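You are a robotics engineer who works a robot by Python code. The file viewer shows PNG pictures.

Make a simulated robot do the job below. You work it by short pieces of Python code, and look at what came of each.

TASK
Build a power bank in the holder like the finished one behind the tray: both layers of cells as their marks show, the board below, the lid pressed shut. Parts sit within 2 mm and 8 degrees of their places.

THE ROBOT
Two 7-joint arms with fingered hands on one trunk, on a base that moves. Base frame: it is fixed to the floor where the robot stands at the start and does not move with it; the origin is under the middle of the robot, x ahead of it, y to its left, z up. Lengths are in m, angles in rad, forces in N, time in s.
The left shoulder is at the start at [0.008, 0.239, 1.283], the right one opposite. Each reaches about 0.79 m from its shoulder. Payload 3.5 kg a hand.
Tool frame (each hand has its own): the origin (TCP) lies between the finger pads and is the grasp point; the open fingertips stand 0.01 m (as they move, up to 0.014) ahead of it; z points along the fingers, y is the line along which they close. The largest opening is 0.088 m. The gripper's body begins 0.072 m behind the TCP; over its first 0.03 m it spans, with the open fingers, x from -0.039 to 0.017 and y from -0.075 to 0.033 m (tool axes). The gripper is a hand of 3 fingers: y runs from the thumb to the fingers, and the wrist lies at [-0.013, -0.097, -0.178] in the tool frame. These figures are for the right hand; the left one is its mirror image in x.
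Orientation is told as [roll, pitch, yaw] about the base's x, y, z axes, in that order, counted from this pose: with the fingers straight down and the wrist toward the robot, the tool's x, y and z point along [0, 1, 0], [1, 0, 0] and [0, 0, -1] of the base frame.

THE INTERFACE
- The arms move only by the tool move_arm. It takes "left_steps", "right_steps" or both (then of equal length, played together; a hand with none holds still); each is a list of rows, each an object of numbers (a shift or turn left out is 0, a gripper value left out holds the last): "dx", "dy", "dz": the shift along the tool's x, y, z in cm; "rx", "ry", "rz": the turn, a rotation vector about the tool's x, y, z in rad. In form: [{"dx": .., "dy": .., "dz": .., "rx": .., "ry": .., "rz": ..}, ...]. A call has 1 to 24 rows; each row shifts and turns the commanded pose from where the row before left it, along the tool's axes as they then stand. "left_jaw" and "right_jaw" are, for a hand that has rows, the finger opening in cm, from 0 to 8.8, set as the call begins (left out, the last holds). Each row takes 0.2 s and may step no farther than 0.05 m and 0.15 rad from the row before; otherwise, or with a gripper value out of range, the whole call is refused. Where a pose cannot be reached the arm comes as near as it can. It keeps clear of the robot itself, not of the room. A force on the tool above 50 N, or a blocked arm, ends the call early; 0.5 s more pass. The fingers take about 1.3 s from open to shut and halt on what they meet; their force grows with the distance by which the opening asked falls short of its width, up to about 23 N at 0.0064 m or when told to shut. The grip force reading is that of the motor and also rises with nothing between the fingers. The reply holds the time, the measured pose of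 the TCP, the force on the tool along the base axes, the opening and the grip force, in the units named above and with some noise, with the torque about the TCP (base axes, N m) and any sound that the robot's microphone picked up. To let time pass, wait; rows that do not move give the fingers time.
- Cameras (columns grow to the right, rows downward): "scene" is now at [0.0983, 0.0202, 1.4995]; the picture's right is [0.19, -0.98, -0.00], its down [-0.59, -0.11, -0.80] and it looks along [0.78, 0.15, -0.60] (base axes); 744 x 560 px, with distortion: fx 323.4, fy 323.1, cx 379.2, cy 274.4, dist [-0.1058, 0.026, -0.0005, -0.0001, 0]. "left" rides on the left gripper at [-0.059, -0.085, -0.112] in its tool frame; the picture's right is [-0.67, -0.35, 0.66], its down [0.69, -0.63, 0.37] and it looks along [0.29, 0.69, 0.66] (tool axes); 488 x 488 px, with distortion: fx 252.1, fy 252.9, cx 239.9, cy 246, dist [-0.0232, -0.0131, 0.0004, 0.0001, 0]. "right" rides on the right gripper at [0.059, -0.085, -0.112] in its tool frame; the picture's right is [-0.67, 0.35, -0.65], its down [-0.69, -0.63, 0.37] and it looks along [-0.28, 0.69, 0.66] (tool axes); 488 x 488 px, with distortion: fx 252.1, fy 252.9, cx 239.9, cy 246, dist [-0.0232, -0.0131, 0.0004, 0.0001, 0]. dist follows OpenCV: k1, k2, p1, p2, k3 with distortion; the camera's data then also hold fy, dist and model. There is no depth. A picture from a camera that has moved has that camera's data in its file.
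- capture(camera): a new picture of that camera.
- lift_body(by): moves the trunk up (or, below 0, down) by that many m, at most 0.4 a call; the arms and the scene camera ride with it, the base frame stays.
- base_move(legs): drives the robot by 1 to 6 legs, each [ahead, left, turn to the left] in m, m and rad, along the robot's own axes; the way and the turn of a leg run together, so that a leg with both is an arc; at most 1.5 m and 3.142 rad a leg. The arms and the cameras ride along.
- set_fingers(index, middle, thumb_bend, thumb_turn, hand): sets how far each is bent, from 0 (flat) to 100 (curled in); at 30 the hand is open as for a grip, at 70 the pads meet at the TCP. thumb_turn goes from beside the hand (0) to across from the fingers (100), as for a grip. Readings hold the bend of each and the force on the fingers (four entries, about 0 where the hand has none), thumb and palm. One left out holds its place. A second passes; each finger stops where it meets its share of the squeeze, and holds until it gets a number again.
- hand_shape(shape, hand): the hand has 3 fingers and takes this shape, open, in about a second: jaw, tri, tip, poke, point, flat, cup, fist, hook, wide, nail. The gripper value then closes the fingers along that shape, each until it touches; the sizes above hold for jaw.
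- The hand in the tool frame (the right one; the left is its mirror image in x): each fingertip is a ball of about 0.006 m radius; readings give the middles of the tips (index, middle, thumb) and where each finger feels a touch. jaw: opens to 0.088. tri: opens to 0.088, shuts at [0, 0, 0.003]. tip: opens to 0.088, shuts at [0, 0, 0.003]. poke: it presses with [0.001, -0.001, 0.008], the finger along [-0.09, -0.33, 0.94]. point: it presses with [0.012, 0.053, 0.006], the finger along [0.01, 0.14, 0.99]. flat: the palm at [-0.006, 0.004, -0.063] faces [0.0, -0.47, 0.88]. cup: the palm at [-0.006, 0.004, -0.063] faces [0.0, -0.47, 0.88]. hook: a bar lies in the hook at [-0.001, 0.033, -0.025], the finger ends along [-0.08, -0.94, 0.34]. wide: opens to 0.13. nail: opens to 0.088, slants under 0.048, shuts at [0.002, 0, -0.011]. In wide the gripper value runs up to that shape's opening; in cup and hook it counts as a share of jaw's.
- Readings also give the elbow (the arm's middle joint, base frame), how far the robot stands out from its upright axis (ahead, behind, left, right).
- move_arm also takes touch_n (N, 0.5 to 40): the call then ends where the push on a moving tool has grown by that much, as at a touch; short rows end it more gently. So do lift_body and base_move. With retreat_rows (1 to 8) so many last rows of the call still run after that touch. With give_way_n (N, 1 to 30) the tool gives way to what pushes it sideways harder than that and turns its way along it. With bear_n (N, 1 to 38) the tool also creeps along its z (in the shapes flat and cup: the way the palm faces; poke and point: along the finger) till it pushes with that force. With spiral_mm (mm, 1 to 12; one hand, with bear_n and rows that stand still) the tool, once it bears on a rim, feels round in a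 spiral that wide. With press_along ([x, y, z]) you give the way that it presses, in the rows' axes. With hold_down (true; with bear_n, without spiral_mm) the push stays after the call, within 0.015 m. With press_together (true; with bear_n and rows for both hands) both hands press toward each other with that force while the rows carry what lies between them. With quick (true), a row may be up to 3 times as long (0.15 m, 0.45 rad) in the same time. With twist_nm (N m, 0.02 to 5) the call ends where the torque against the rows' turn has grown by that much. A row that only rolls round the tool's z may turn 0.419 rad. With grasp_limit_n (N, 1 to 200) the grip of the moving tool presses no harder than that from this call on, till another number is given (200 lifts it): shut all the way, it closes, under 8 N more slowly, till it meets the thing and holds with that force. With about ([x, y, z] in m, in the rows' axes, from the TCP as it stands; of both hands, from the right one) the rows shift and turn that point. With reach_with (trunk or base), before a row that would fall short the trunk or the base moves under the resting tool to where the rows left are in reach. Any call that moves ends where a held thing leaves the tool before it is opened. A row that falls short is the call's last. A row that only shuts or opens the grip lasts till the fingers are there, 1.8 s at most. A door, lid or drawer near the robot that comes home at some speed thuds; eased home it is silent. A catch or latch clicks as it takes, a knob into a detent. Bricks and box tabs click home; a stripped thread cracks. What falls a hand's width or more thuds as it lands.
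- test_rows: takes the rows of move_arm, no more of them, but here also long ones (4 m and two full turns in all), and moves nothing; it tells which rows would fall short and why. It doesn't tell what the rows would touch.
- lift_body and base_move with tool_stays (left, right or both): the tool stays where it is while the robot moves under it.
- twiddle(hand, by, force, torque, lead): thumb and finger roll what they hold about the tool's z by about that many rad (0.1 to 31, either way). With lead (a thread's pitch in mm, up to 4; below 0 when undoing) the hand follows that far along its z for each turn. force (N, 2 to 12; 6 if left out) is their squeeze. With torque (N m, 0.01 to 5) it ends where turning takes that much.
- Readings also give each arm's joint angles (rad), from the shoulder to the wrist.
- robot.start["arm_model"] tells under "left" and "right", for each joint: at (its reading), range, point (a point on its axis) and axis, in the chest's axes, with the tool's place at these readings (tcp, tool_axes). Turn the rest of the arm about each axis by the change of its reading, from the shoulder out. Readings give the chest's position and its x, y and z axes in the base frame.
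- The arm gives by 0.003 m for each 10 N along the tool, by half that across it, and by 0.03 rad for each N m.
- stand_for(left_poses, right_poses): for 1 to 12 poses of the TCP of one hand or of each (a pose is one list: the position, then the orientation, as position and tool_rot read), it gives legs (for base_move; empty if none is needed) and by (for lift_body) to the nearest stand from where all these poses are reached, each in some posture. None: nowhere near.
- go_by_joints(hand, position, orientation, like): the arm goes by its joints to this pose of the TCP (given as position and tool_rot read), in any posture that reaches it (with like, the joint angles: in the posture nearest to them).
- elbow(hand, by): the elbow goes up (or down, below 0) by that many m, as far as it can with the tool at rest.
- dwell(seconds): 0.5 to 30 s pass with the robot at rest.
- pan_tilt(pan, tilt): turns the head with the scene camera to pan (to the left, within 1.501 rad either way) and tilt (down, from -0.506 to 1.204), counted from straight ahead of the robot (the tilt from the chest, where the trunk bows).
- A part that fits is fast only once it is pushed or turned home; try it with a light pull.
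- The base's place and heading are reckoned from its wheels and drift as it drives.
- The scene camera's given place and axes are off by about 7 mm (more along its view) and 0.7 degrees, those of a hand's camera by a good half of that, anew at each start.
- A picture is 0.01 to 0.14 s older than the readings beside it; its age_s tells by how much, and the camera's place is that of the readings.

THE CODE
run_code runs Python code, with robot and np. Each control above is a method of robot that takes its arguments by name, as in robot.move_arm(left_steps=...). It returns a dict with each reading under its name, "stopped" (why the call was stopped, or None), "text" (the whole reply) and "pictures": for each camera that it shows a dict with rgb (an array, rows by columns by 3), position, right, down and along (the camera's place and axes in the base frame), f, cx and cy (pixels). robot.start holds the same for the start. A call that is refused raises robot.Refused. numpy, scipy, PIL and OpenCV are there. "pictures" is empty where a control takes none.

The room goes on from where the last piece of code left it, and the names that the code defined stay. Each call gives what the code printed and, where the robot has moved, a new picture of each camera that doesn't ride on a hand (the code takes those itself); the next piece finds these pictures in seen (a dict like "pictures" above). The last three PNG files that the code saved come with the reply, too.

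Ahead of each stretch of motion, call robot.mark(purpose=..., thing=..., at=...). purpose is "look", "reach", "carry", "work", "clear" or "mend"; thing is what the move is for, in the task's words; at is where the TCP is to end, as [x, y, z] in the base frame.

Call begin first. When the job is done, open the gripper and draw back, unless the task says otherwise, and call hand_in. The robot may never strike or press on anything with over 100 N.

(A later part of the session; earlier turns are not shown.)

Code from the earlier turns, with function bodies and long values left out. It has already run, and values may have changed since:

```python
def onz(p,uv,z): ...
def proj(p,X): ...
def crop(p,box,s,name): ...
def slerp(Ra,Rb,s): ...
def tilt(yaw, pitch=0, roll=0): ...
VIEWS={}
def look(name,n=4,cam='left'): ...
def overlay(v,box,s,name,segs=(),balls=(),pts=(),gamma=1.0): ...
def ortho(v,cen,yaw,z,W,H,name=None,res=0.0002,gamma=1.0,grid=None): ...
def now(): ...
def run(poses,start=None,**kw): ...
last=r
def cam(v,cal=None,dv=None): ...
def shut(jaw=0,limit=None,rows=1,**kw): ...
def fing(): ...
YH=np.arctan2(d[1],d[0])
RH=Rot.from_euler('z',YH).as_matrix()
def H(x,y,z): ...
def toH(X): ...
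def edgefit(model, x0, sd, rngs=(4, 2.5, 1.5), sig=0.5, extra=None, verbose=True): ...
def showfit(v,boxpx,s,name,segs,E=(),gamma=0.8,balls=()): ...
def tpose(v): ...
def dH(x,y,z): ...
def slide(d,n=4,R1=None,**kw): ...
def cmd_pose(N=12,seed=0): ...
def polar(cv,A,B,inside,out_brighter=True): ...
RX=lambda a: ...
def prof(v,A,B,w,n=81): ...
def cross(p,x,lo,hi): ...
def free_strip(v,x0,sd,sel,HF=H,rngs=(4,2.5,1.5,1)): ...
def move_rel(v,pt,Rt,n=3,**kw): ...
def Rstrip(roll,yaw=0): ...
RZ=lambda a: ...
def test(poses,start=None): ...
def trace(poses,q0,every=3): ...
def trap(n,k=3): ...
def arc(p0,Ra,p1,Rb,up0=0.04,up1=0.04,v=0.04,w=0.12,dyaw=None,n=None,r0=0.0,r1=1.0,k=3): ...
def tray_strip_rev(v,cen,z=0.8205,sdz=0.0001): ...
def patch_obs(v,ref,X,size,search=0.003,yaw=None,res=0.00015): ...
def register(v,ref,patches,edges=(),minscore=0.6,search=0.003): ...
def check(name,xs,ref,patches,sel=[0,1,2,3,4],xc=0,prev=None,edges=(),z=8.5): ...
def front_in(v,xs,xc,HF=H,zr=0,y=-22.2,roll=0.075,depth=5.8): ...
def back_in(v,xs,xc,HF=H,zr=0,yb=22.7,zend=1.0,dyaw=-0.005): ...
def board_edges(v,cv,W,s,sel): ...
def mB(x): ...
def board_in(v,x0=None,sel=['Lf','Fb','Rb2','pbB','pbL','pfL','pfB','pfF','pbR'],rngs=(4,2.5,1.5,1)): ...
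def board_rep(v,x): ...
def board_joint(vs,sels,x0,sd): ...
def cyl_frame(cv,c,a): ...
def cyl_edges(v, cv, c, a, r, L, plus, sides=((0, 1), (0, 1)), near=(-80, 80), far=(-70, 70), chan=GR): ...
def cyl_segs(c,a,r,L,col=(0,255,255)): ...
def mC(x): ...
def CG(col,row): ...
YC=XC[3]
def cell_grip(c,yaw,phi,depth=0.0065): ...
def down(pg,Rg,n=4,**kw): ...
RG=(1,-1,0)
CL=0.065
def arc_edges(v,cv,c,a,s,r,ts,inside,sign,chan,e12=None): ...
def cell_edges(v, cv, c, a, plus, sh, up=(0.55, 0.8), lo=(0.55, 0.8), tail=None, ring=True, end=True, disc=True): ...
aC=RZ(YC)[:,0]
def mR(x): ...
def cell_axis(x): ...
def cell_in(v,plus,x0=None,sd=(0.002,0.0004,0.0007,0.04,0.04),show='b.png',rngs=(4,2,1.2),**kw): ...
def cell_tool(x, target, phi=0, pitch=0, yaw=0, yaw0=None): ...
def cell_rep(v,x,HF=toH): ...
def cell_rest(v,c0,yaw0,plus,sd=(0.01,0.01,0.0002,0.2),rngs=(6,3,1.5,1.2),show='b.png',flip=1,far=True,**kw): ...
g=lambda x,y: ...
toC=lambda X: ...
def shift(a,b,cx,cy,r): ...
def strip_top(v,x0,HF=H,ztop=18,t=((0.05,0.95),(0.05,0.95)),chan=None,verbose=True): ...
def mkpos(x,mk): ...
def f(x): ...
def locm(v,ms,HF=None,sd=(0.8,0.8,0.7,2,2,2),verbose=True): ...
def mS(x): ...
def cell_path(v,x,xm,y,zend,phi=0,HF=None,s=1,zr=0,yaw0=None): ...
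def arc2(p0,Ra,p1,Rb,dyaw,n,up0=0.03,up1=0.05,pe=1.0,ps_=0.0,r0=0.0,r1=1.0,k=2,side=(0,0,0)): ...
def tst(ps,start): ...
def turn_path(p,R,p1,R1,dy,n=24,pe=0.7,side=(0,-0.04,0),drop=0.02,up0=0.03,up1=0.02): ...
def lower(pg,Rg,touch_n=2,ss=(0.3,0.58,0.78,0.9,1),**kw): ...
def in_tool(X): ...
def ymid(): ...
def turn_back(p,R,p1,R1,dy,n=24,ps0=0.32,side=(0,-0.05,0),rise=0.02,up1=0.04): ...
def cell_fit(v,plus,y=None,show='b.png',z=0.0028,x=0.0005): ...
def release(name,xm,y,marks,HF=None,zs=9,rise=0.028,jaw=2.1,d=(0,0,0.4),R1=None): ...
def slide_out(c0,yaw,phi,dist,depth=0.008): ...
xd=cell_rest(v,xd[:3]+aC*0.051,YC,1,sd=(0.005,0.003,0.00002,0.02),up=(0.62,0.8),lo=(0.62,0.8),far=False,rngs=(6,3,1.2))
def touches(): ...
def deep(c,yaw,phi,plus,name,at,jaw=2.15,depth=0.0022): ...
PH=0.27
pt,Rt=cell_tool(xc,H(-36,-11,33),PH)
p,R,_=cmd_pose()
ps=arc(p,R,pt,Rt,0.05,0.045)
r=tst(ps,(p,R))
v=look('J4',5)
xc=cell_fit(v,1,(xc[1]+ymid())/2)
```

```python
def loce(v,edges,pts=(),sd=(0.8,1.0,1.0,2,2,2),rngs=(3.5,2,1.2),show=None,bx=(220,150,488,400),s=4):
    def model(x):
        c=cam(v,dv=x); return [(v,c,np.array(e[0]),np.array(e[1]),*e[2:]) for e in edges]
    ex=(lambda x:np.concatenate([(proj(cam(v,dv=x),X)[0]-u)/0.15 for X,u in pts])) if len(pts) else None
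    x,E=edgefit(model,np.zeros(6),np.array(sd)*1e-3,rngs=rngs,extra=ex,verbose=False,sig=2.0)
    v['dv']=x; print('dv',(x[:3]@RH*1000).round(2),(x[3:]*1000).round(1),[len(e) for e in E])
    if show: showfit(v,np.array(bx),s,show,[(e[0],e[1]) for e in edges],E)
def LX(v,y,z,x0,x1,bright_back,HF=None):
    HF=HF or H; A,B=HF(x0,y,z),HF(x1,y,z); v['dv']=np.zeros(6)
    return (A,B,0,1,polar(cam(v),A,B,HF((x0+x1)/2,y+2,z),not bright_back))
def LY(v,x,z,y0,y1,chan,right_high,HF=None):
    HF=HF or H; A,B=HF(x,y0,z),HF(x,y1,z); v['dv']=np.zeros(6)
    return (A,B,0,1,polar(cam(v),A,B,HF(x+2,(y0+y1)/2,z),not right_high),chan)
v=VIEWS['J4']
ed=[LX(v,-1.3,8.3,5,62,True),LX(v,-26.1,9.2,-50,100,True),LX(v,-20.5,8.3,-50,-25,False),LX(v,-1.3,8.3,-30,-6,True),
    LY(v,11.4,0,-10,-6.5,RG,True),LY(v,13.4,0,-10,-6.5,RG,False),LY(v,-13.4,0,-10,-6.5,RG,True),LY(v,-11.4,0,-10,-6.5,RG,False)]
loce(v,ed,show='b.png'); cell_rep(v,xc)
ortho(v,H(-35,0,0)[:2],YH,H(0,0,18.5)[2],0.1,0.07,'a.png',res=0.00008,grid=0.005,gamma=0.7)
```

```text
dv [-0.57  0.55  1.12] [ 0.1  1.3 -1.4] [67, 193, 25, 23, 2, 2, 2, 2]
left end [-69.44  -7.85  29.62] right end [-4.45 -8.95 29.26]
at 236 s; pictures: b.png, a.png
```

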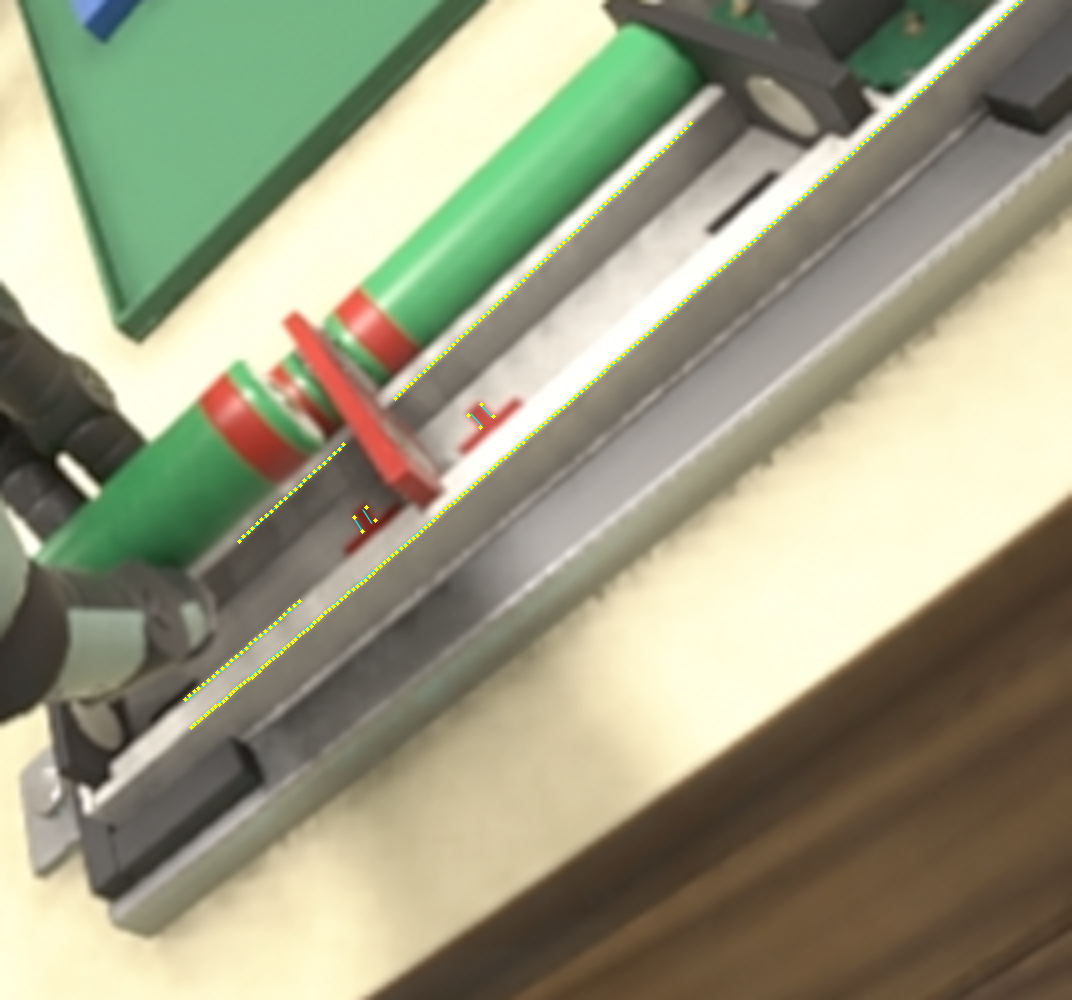

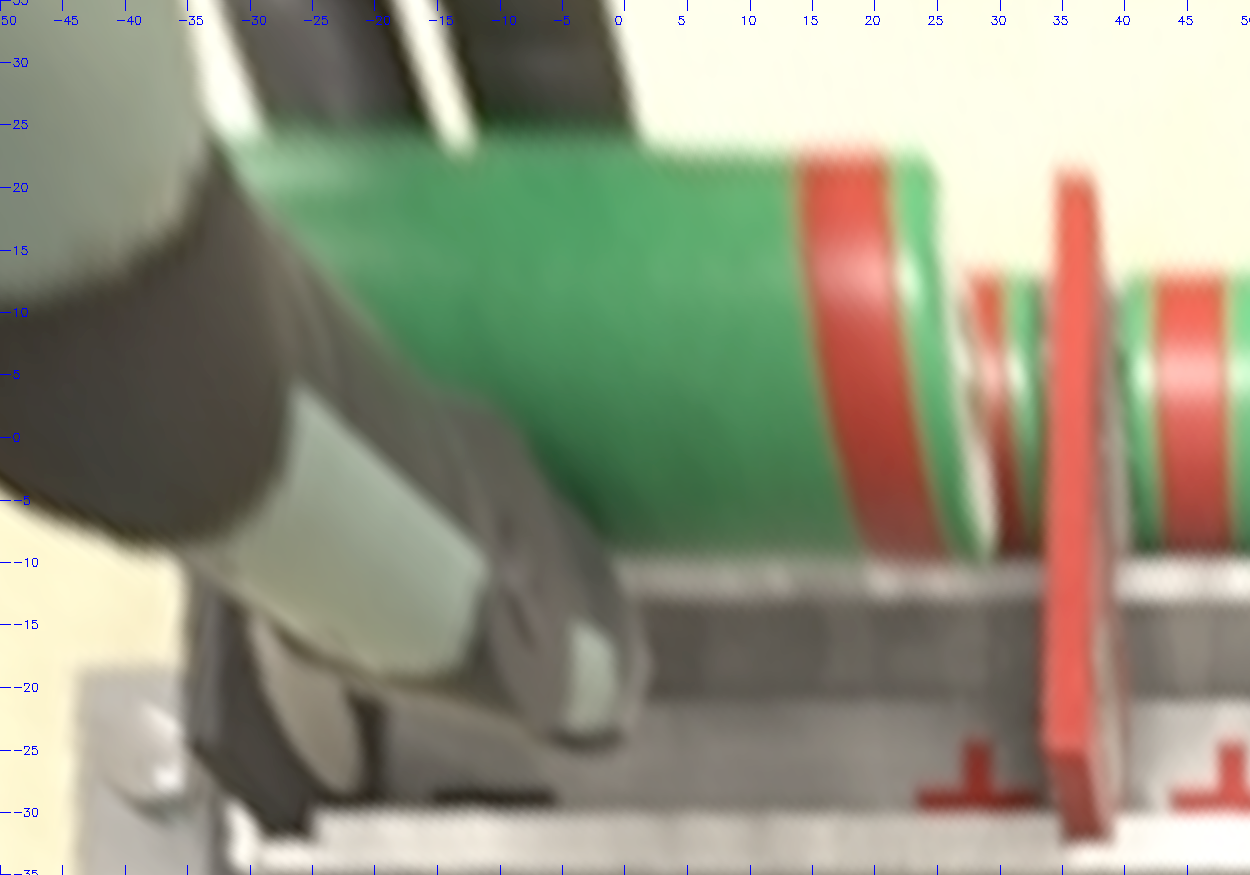

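```python
ps=cell_path(v,xc,-35.9,-11.3,20.3,phi=PH); test(ps,tpose(v))
run(ps,tpose(v),touch_n=2.5); fing()
v=look('J5',5)
def edL(v): return [LX(v,-1.3,8.3,5,62,True),LX(v,-26.1,9.2,-15,100,True),LY(v,11.4,0,-9,-6.5,RG,True),LY(v,13.4,0,-9,-6.5,RG,False)]
loce(v,edL(v))
xc2=cell_fit(v,1,xc[1]); cell_rep(v,xc2)
ortho(v,H(-35,0,0)[:2],YH,H(0,0,17.5)[2],0.1,0.07,'a.png',res=0.00008,grid=0.005,gamma=0.7)
```

```text
every row is in reach

t 238.2 stop: None p [0.3372 0.634  0.8348] rpy [ 0.0006 -0.2713  1.5029] F [-0.2, 0.0, -0.1] M [-0.01, 0.05, 0.01] w 0.0144 g 5.8 elb [0.0443, 0.533, 0.8856]
   > left_touch: [[-0.0053, 0.0096, 0.0034], [0.0095, 0.0091, 0.0034], [0.0009, -0.0107, 0.0034]]
tips [[-0.0041, 0.0126, 0.0032], [0.0095, 0.0124, 0.0028], [-0.0004, -0.0137, 0.0025]] ff [3.0, 2.0, 0.0, 0.0, 5.8, 0.0] q [0.358, 0.199, -0.777, 2.0, 0.304, -2.47, 2.241]
dv [-0.02 -0.42 -0.54] [ 0.   0.7 -0.7] [68, 164, 2, 2]
cell in tool [-0.46 -0.11  2.59] [-0.012 -0.005] 70
left end [-69.23 -12.06  20.74] right end [ -4.23 -12.03  20.77]
at 238 s; pictures: scene, b.png, a.png
```

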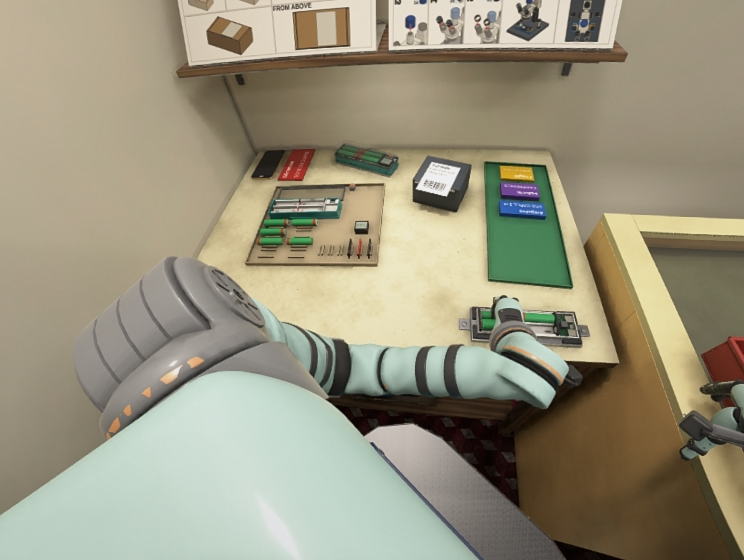

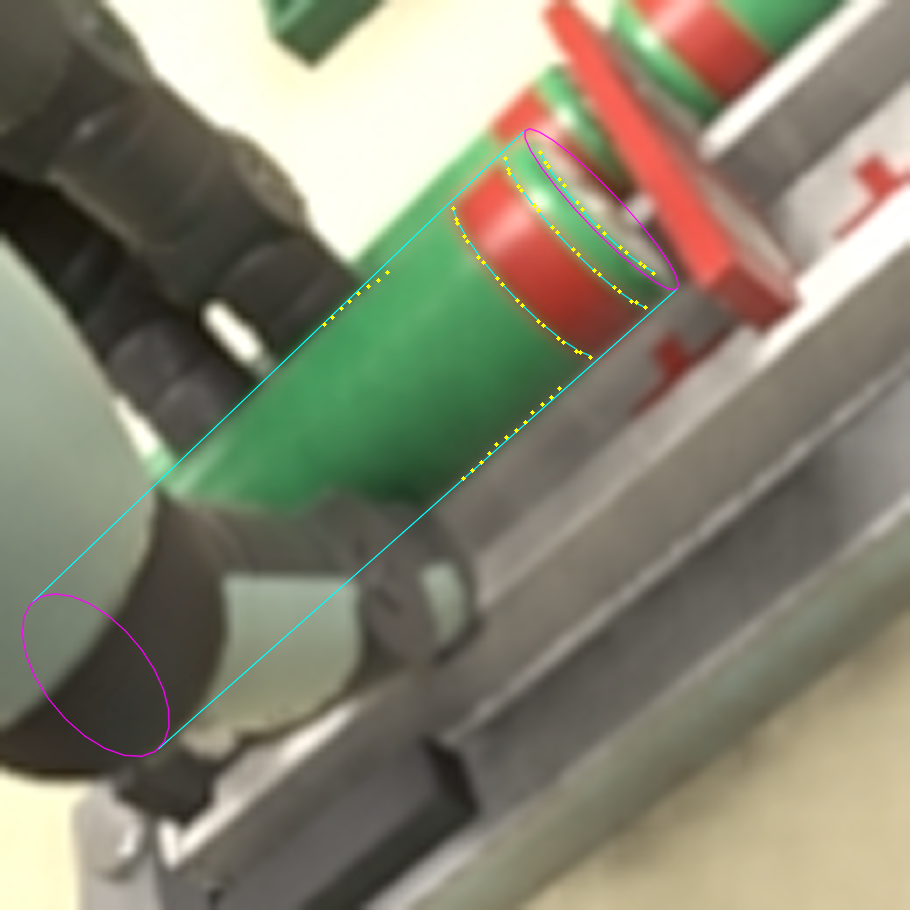

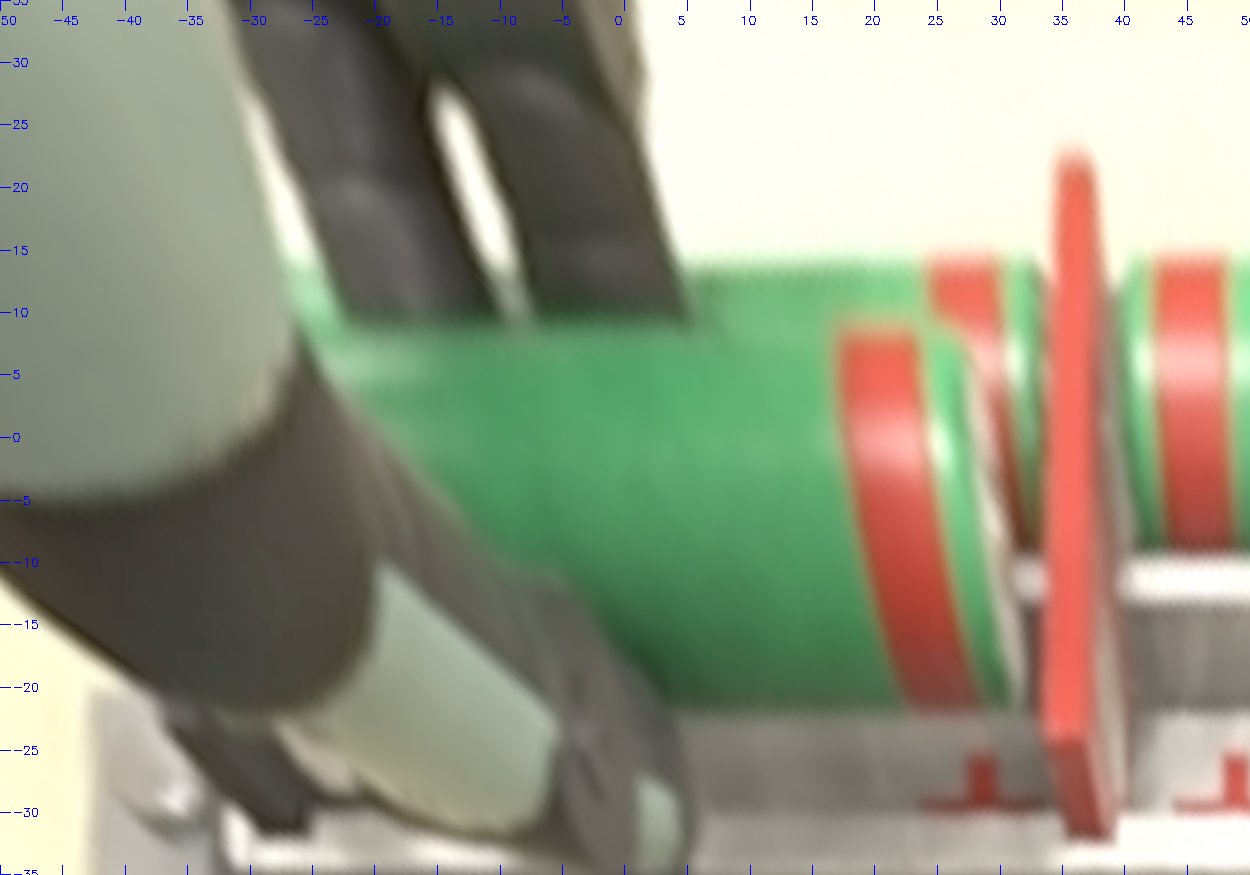

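```python
def release(name,xm,y,loc,HF=None,zs=9,rise=0.028,jaw=2.0,d=(0,0,0.4),R1=None):
    HF=HF or H
    robot.mark(purpose='clear',thing='cell',at=(now()[0]+[0,0,rise]).round(4).tolist())
    p,R=now(); R1=R if R1 is None else R1; q=p+dH(*d)
    run([(q,R)]*3+[(q+[0,0,rise*s],slerp(R,R1,s*s)) for s in(0.12,0.45,0.8,1)],(p,R),left_jaw=jaw)
    v=look(name,5)
    if loc: locm(v,loc,HF)
    overlay(v,(205,220,375,390),6,'a.png',segs=cyl_segs(HF(xm,y,zs),HF(1,0,0)*1000-HF(0,0,0)*1000,0.009,CL)); return v
v=release('J6',-35.9,-11.1,None,d=(0.6,0.6,0.6),R1=tilt(np.pi/2+YH,0.12))
```

```text
t 240.1 stop: None p [0.3381 0.6352 0.8615] rpy [ 0.0075 -0.1249  1.4872] F [-0.3, 0.7, 0.9] M [0.01, 0.02, -0.02] w 0.0191 g 0.1 elb [0.0712, 0.5122, 0.8844]
at 240 s; pictures: scene, a.png
```

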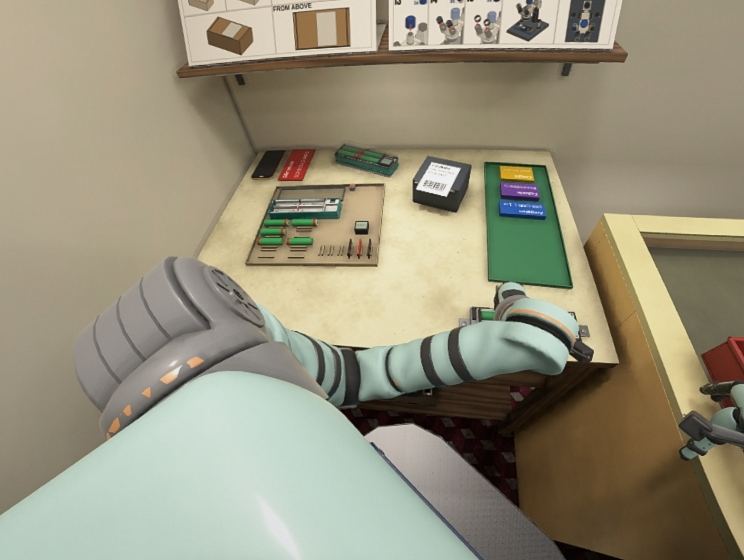

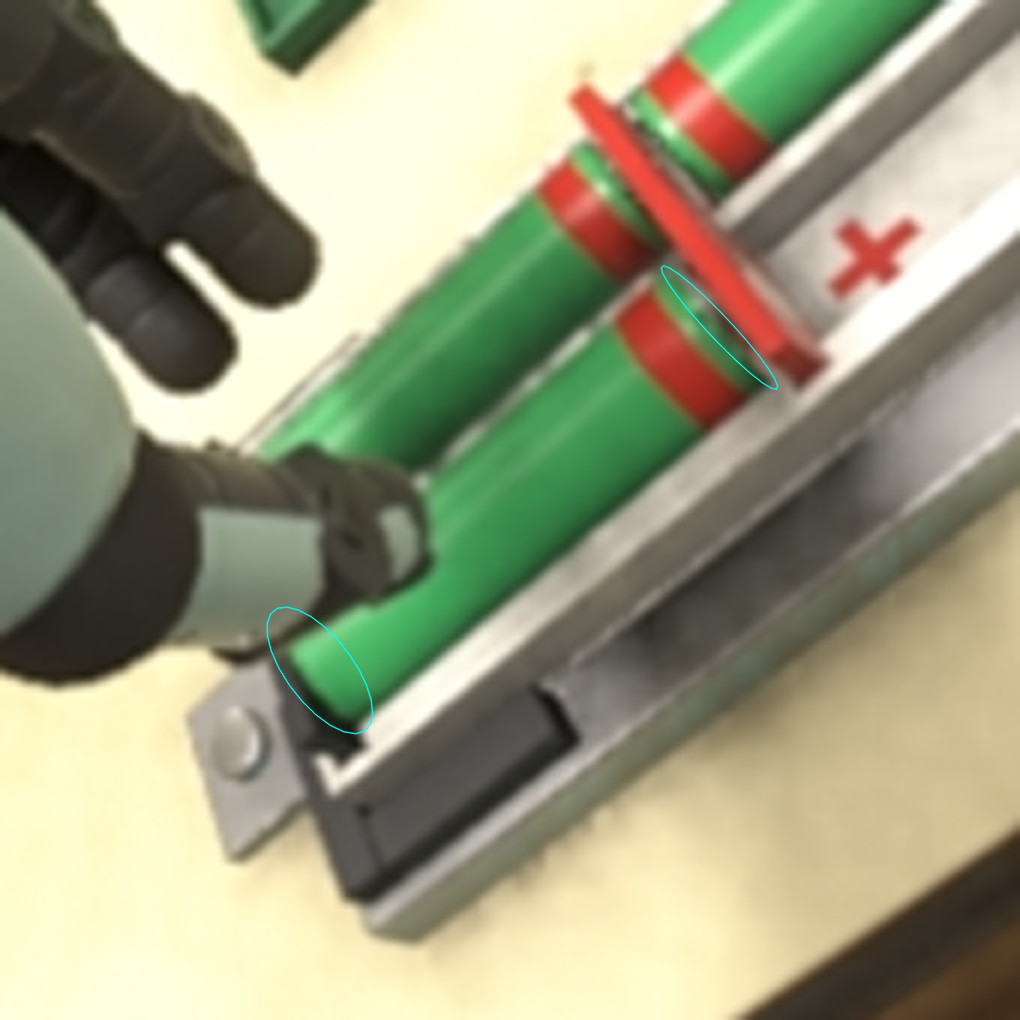

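```python
pg,Rg=cell_grip(CG(0,1),np.pi/2+YC,0.0,depth=0.0075)
p,R,_=cmd_pose(); ps=arc(p,R,pg+[0,0,0.016],Rg,0.03,0.05); r=tst(ps,(p,R)); print(len(ps),r)
trace(ps,np.array(last['left_joint angles']),2)
cv=cam(VIEWS['S8'])
for uv in [(330,339),(450,351),(618,364)]: print(onz(cv,uv,0.799))
cv=cam(VIEWS['I1'])
for uv in [(322,25),(255,100),(180,192)]: print(onz(cv,uv,0.799))
```

```text
16 (np.float64(0.01), np.float64(3.85), 'every row is in reach')
0 [ 0.35  0.11 -0.58  2.1   0.48 -2.59  2.11] 0.0 0.0 elb [0.07 0.51 0.89] wr [0.31 0.52 1.04]
2 [ 0.29  0.19 -0.49  2.22  0.55 -2.59  2.04] 0.0 0.0 elb [0.03 0.52 0.89] wr [0.27 0.55 1.04]
4 [ 0.17  0.37 -0.32  2.36  0.68 -2.5   1.95] 0.0 0.0 elb [-0.03  0.54  0.89] wr [0.2  0.59 1.05]
6 [ 0.03  0.58 -0.12  2.41  0.8  -2.29  1.83] 0.0 0.0 elb [-0.11  0.55  0.92] wr [0.14 0.63 1.05]
8 [-0.15  0.74  0.11  2.37  0.86 -1.98  1.65] 0.0 0.0 elb [-0.17  0.55  0.96] wr [0.07 0.67 1.05]
10 [-0.31  0.81  0.32  2.25  0.91 -1.69  1.41] 0.0 0.0 elb [-0.21  0.53  0.99] wr [0.01 0.71 1.05]
12 [-0.4   0.85  0.46  2.05  0.97 -1.45  1.15] 0.0 0.0 elb [-0.23  0.52  1.01] wr [-0.06  0.75  1.04]
14 [-0.41  0.86  0.5   1.9   1.   -1.31  0.99] 0.0 0.0 elb [-0.24  0.52  1.01] wr [-0.1   0.77  1.02]
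15 [-0.41  0.85  0.49  1.87  0.99 -1.28  0.96] 0.0 0.0 elb [-0.23  0.52  1.01] wr [-0.1   0.77  1.01]
[0.0194 0.6222 0.799 ]
[0.2486 0.5987 0.799 ]
[0.5522 0.5686 0.799 ]
[-0.3692  0.646   0.799 ]
[-0.2717  0.6349  0.799 ]
[-0.1284  0.6284  0.799 ]
at 240 s; pictures: scene
```

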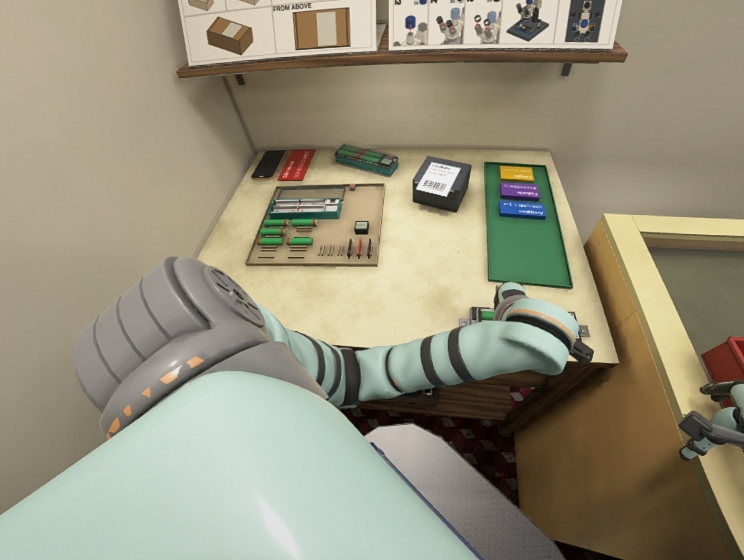

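```python
robot.mark(purpose='reach',thing='cell',at=pg.round(4).tolist())
run(ps,(p,R),left_jaw=2.0)
v=look('K1',4)
RM_=dict(up=(0.62,0.95),lo=(0.62,0.95),far=False,ring=False); RP_=dict(up=(0.62,0.8),lo=(0.62,0.8),far=False)
xd=cell_rest(v,CG(0,1),YC,-1,sd=(0.003,0.003,0.00002,0.01),rngs=(4,2,1.2),show='c.png',**RM_); print(CG(0,1),in_tool(xd[:3]))
assert np.linalg.norm(xd[:3]-CG(0,1))<0.003
slide_out(xd[:3],np.pi/2+YC,0.0,0.034,depth=0.0077)
v=look('K2',3)
xd=cell_rest(v,xd[:3]+aC*0.034,YC,-1,sd=(0.005,0.003,0.00002,0.02),rngs=(6,3,1.2),**RM_); print(in_tool(xd[:3]), (xd[:3]-CG(0,1))@aC)
crop(v,(150,150,400,400),4,'a.png')
```

```text
t 244.2 stop: None p [-0.0891  0.8705  0.8326] rpy [-0.0023 -0.0042  1.5317] F [0.1, -0.6, 0.1] M [0.0, 0.0, 0.02] w 0.0191 g 0.1 elb [-0.247, 0.5224, 1.0199]
cell [-0.0871  0.8716  0.8104 -0.0361] 56
[-0.0868  0.8702  0.8104] [-1.87  1.01 22.2 ]
t 245.4 stop: None p [-0.0845  0.873   0.8163] rpy [0.0016 0.0068 1.539 ] F [0.6, 0.3, 0.7] M [-0.03, -0.02, -0.02] w 0.0191 g 0.1 elb [-0.238, 0.523, 1.0135]
tips [[-0.0052, 0.0159, 0.0033], [0.0088, 0.0158, 0.004], [0.0004, -0.0177, 0.0036]] ff [0.0, 0.0, 0.1, 0.0, 0.0, 0.1] q [-0.419, 0.883, 0.431, 1.861, 0.949, -1.232, 1.011]
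[ 2.54 -1.47  5.88]
t 246.2 stop: None p [-0.0845  0.873   0.8165] rpy [0.001  0.0065 1.5388] F [0.1, 0.1, 0.4] M [0.02, 0.0, -0.04] w 0.0131 g 6.5 elb [-0.238, 0.523, 1.0135]
   > left_mean force: [0.05, -0.03, 0.31]
   > left_touch: [[-0.0047, 0.008, 0.0054], [0.0093, 0.0081, 0.005], [-0.0005, -0.0088, 0.0029]]
tips [[-0.0051, 0.0115, 0.0029], [0.0098, 0.0108, 0.0025], [0.0003, -0.0132, 0.0033]] ff [2.5, 2.0, 0.0, 0.0, 4.6, 0.0] q [-0.419, 0.883, 0.433, 1.861, 0.949, -1.232, 1.011]
t 247.3 stop: None p [-0.0515  0.8695  0.8189] rpy [0.0023 0.0057 1.5404] F [-0.3, 0.3, 0.3] M [0.03, -0.01, 0.05] w 0.0121 g 6.2 elb [-0.2274, 0.5313, 1.0007]
   > left_touch: [[-0.0063, 0.0081, 0.0053], [0.0095, 0.0081, 0.0045], [0.0005, -0.008, 0.0038]]
tips [[-0.0051, 0.0115, 0.0029], [0.0098, 0.0108, 0.0025], [-0.0012, -0.012, 0.0025]] ff [3.3, 2.0, 0.0, 0.0, 4.4, 0.1] q [-0.353, 0.873, 0.375, 1.908, 0.911, -1.323, 1.108]
cell [-0.0543  0.8692  0.8104  0.0143] 58
[ 2.72 -0.27  8.52] 0.032577464526505714
at 247 s; pictures: scene, c.png, b.png, a.png
```

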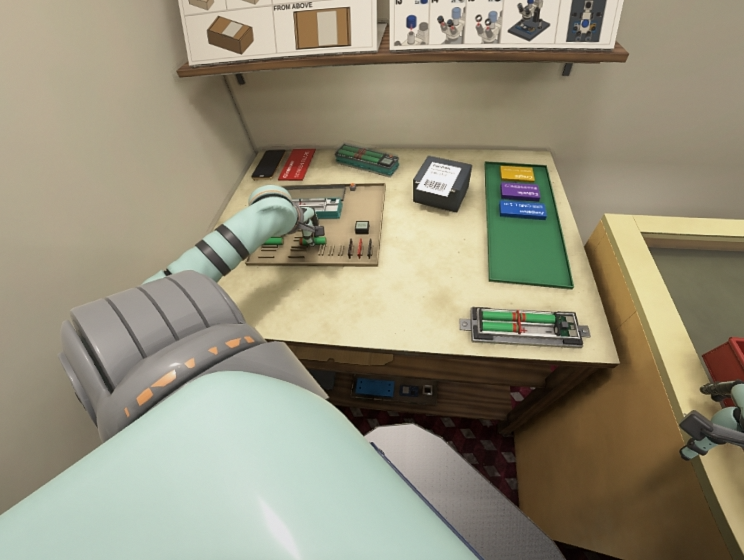

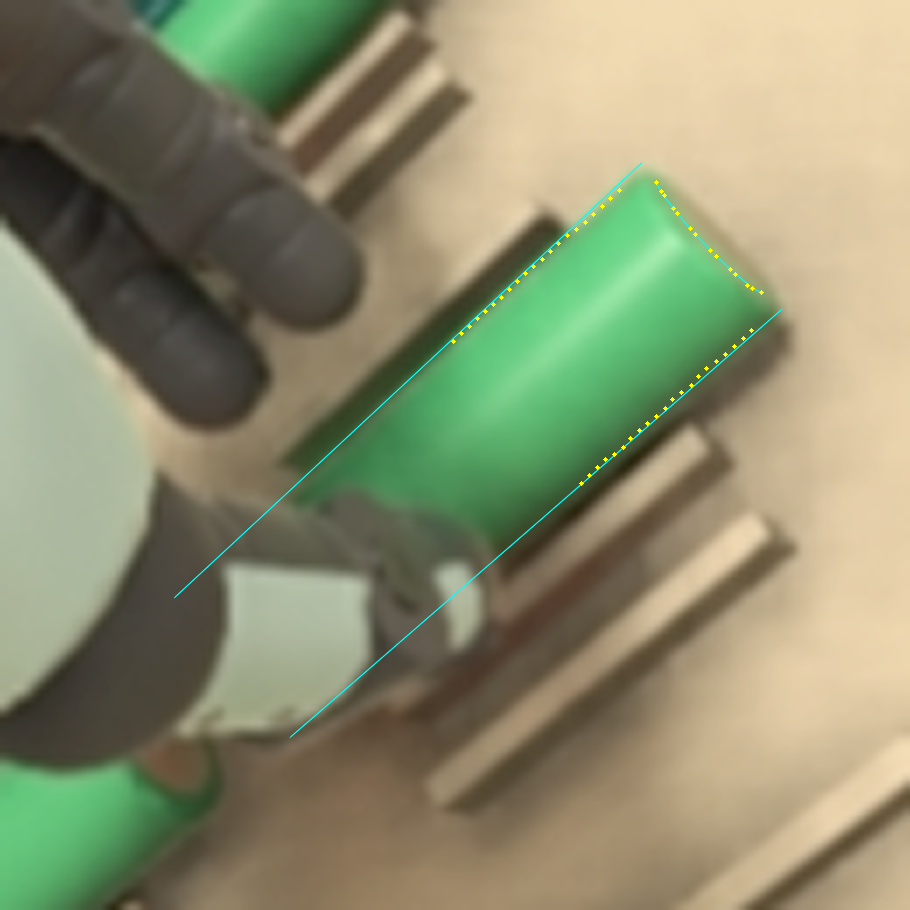

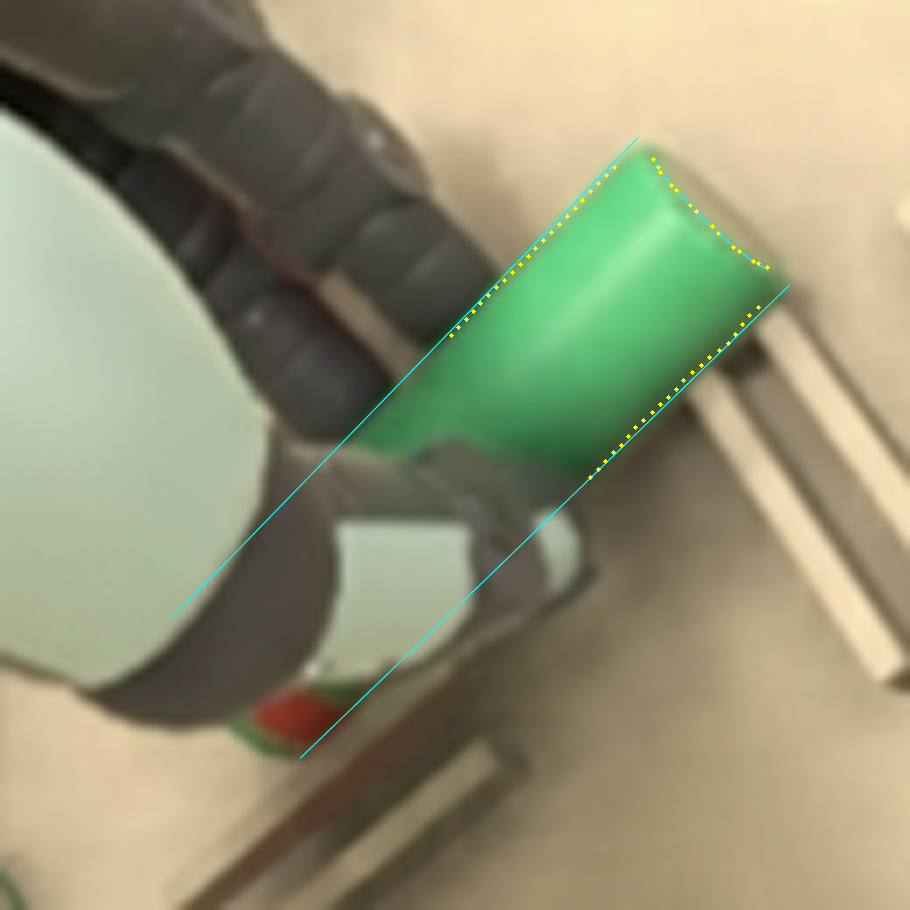

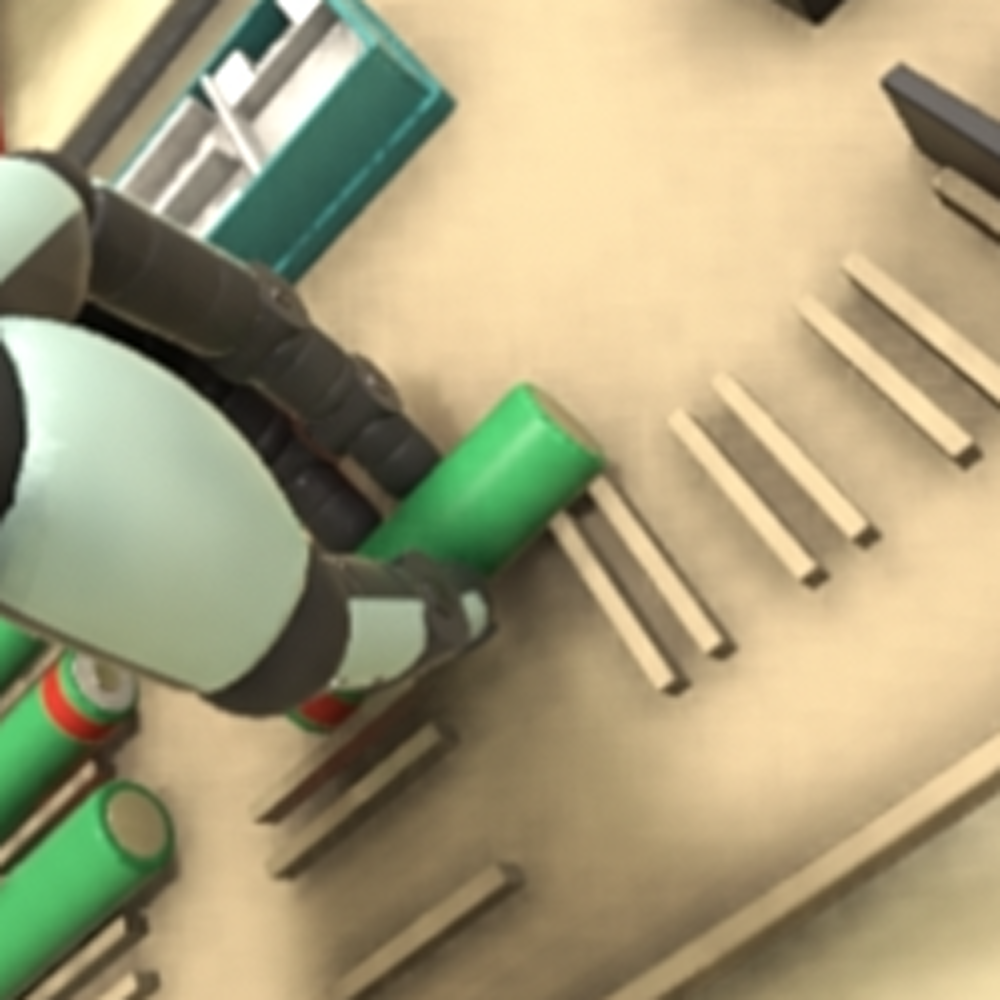

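```python
xc=deep(xd[:3]+aC*0.002,np.pi/2+0.0,0.0,-1,'K3',H(35,-11,24),depth=0.0032)
```

```text
t 249.2 stop: None p [-0.0503  0.867   0.8149] rpy [0.0007 0.0027 1.5697] F [0.8, 0.1, -0.1] M [0.02, 0.0, 0.01] w 0.0208 g 0.1 elb [-0.2246, 0.5302, 0.9954]
tips [[-0.0046, 0.0163, 0.0025], [0.0109, 0.0165, 0.0032], [-0.0006, -0.0179, 0.0036]] ff [0.0, 0.1, 0.1, 0.1, 0.0, 0.0] q [-0.346, 0.852, 0.367, 1.909, 0.878, -1.337, 1.145]
[1.99 2.19 4.56]
t 250.3 stop: None p [-0.0517  0.868   0.8132] rpy [0.0004 0.0006 1.571 ] F [-0.6, 1.4, 0.3] M [-0.03, 0.03, 0.01] w 0.0147 g 5.9 elb [-0.2246, 0.5302, 0.9954]
   > left_mean force: [-0.11, 1.11, 0.42]
   > left_touch: [[-0.0052, 0.0106, 0.0031], [0.0093, 0.0102, 0.0036], [0.0004, -0.008, 0.0021]]
tips [[-0.0042, 0.0141, 0.0029], [0.0094, 0.0145, 0.0037], [0.0003, -0.0122, 0.0017]] ff [3.9, 3.3, 0.0, 0.1, 5.2, 0.1] q [-0.346, 0.852, 0.367, 1.908, 0.876, -1.335, 1.145]
t 251.0 stop: None p [-0.0524  0.8666  0.8249] rpy [-0.0001  0.0026  1.5736] F [0.1, 0.2, -0.9] M [0.02, -0.01, 0.02] w 0.0148 g 5.4 elb [-0.2258, 0.5328, 1.0038]
   > left_touch: [[-0.0046, 0.0106, 0.0031], [0.0083, 0.0085, 0.0033], [0.0005, -0.0081, 0.002]]
tips [[-0.0042, 0.0141, 0.0029], [0.009, 0.0137, 0.0031], [0.0002, -0.0132, 0.0018]] ff [3.0, 2.7, 0.1, 0.0, 5.7, 0.0] q [-0.354, 0.867, 0.387, 1.934, 0.909, -1.367, 1.159]
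cell in tool [2.83 0.83 4.24] [ 0.006 -0.006] 58
at 251 s; pictures: scene, b.png
```

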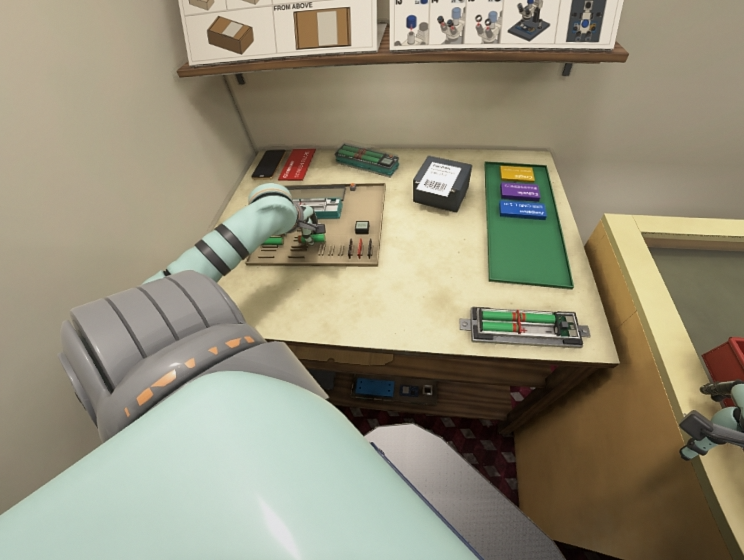

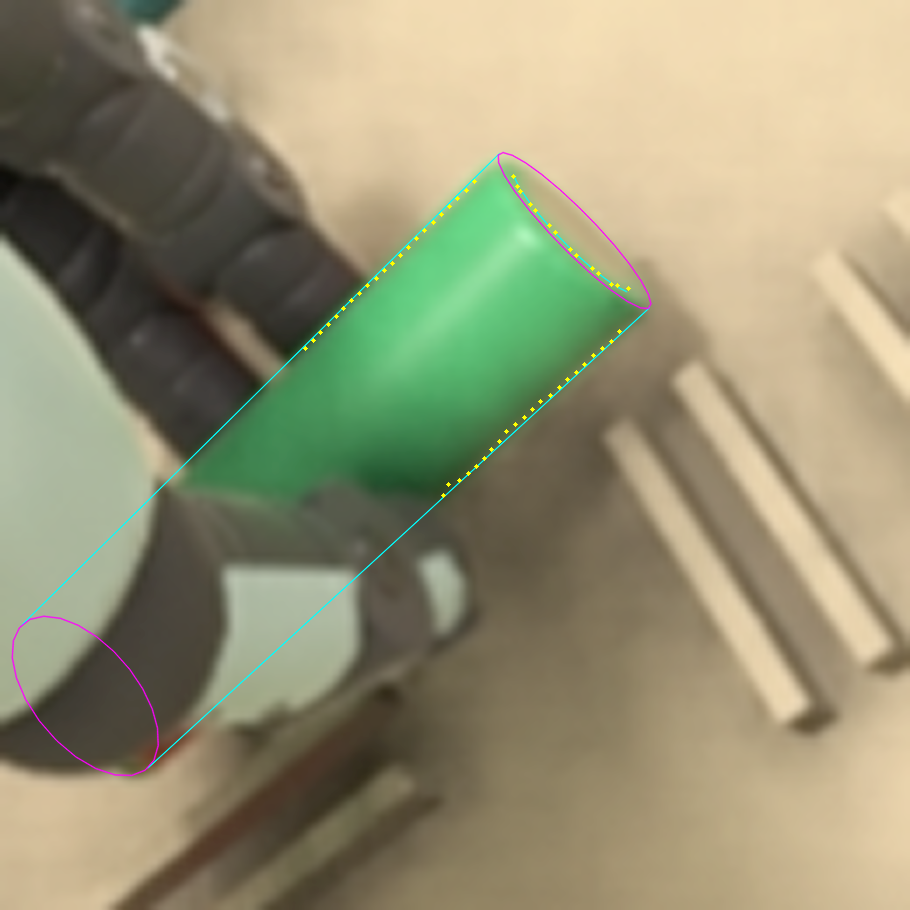

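```python
pt,Rt=cell_tool(xc,H(35.8,-11.5,34),PH); p,R,_=cmd_pose()
ps=arc(p,R,pt,Rt,0.05,0.045); r=tst(ps,(p,R)); print(len(ps),r); assert r[2].startswith('every')
run(ps,(p,R)); fing()
v=look('K4',5); crop(v,(0,0,488,488),2,'c.png')
xc=cell_fit(v,-1,(xc[1]+ymid())/2,x=xc[0])
def edR(v): return [LX(v,-1.3,8.3,35,62,True),LX(v,-26.1,9.2,-60,105,True),LX(v,-20.5,8.3,25,62,False),LY(v,111.1,9.2,-22,22,None,False)[:5],LY(v,109.1,9.2,-22,22,None,True)[:5]]
v['dv']=np.zeros(6)
ortho(v,H(55,0,0)[:2],YH,H(0,0,9.2)[2],0.13,0.07,'a.png',res=0.0001,grid=0.005,gamma=0.7)
ortho(VIEWS['I9'],H(55,0,0)[:2],YH,H(0,0,9.2)[2],0.13,0.07,'b.png',res=0.0001,grid=0.005,gamma=0.7)
```

```text
17 (np.float64(0.02), np.float64(3.84), 'every row is in reach')
t 254.9 stop: None p [0.4128 0.6272 0.8512] rpy [ 0.0071 -0.2631  1.4877] F [0.5, -0.6, -0.6] M [0.01, 0.04, 0.02] w 0.0145 g 6.1 elb [0.123, 0.5108, 0.9028]
   > left_touch: [[-0.0051, 0.0105, 0.0032], [0.0094, 0.0084, 0.003], [0.0001, -0.0078, 0.0025]]
tips [[-0.0042, 0.0141, 0.0029], [0.0087, 0.0129, 0.0026], [0.0002, -0.0132, 0.0018]] ff [3.2, 2.1, 0.0, 0.0, 5.5, 0.1] q [0.503, -0.009, -0.703, 1.752, 0.197, -2.382, 2.121]
cell in tool [2.31 0.83 4.91] [ 0.007 -0.036] 36
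at 255 s; pictures: scene, c.png, a.png, b.png
```

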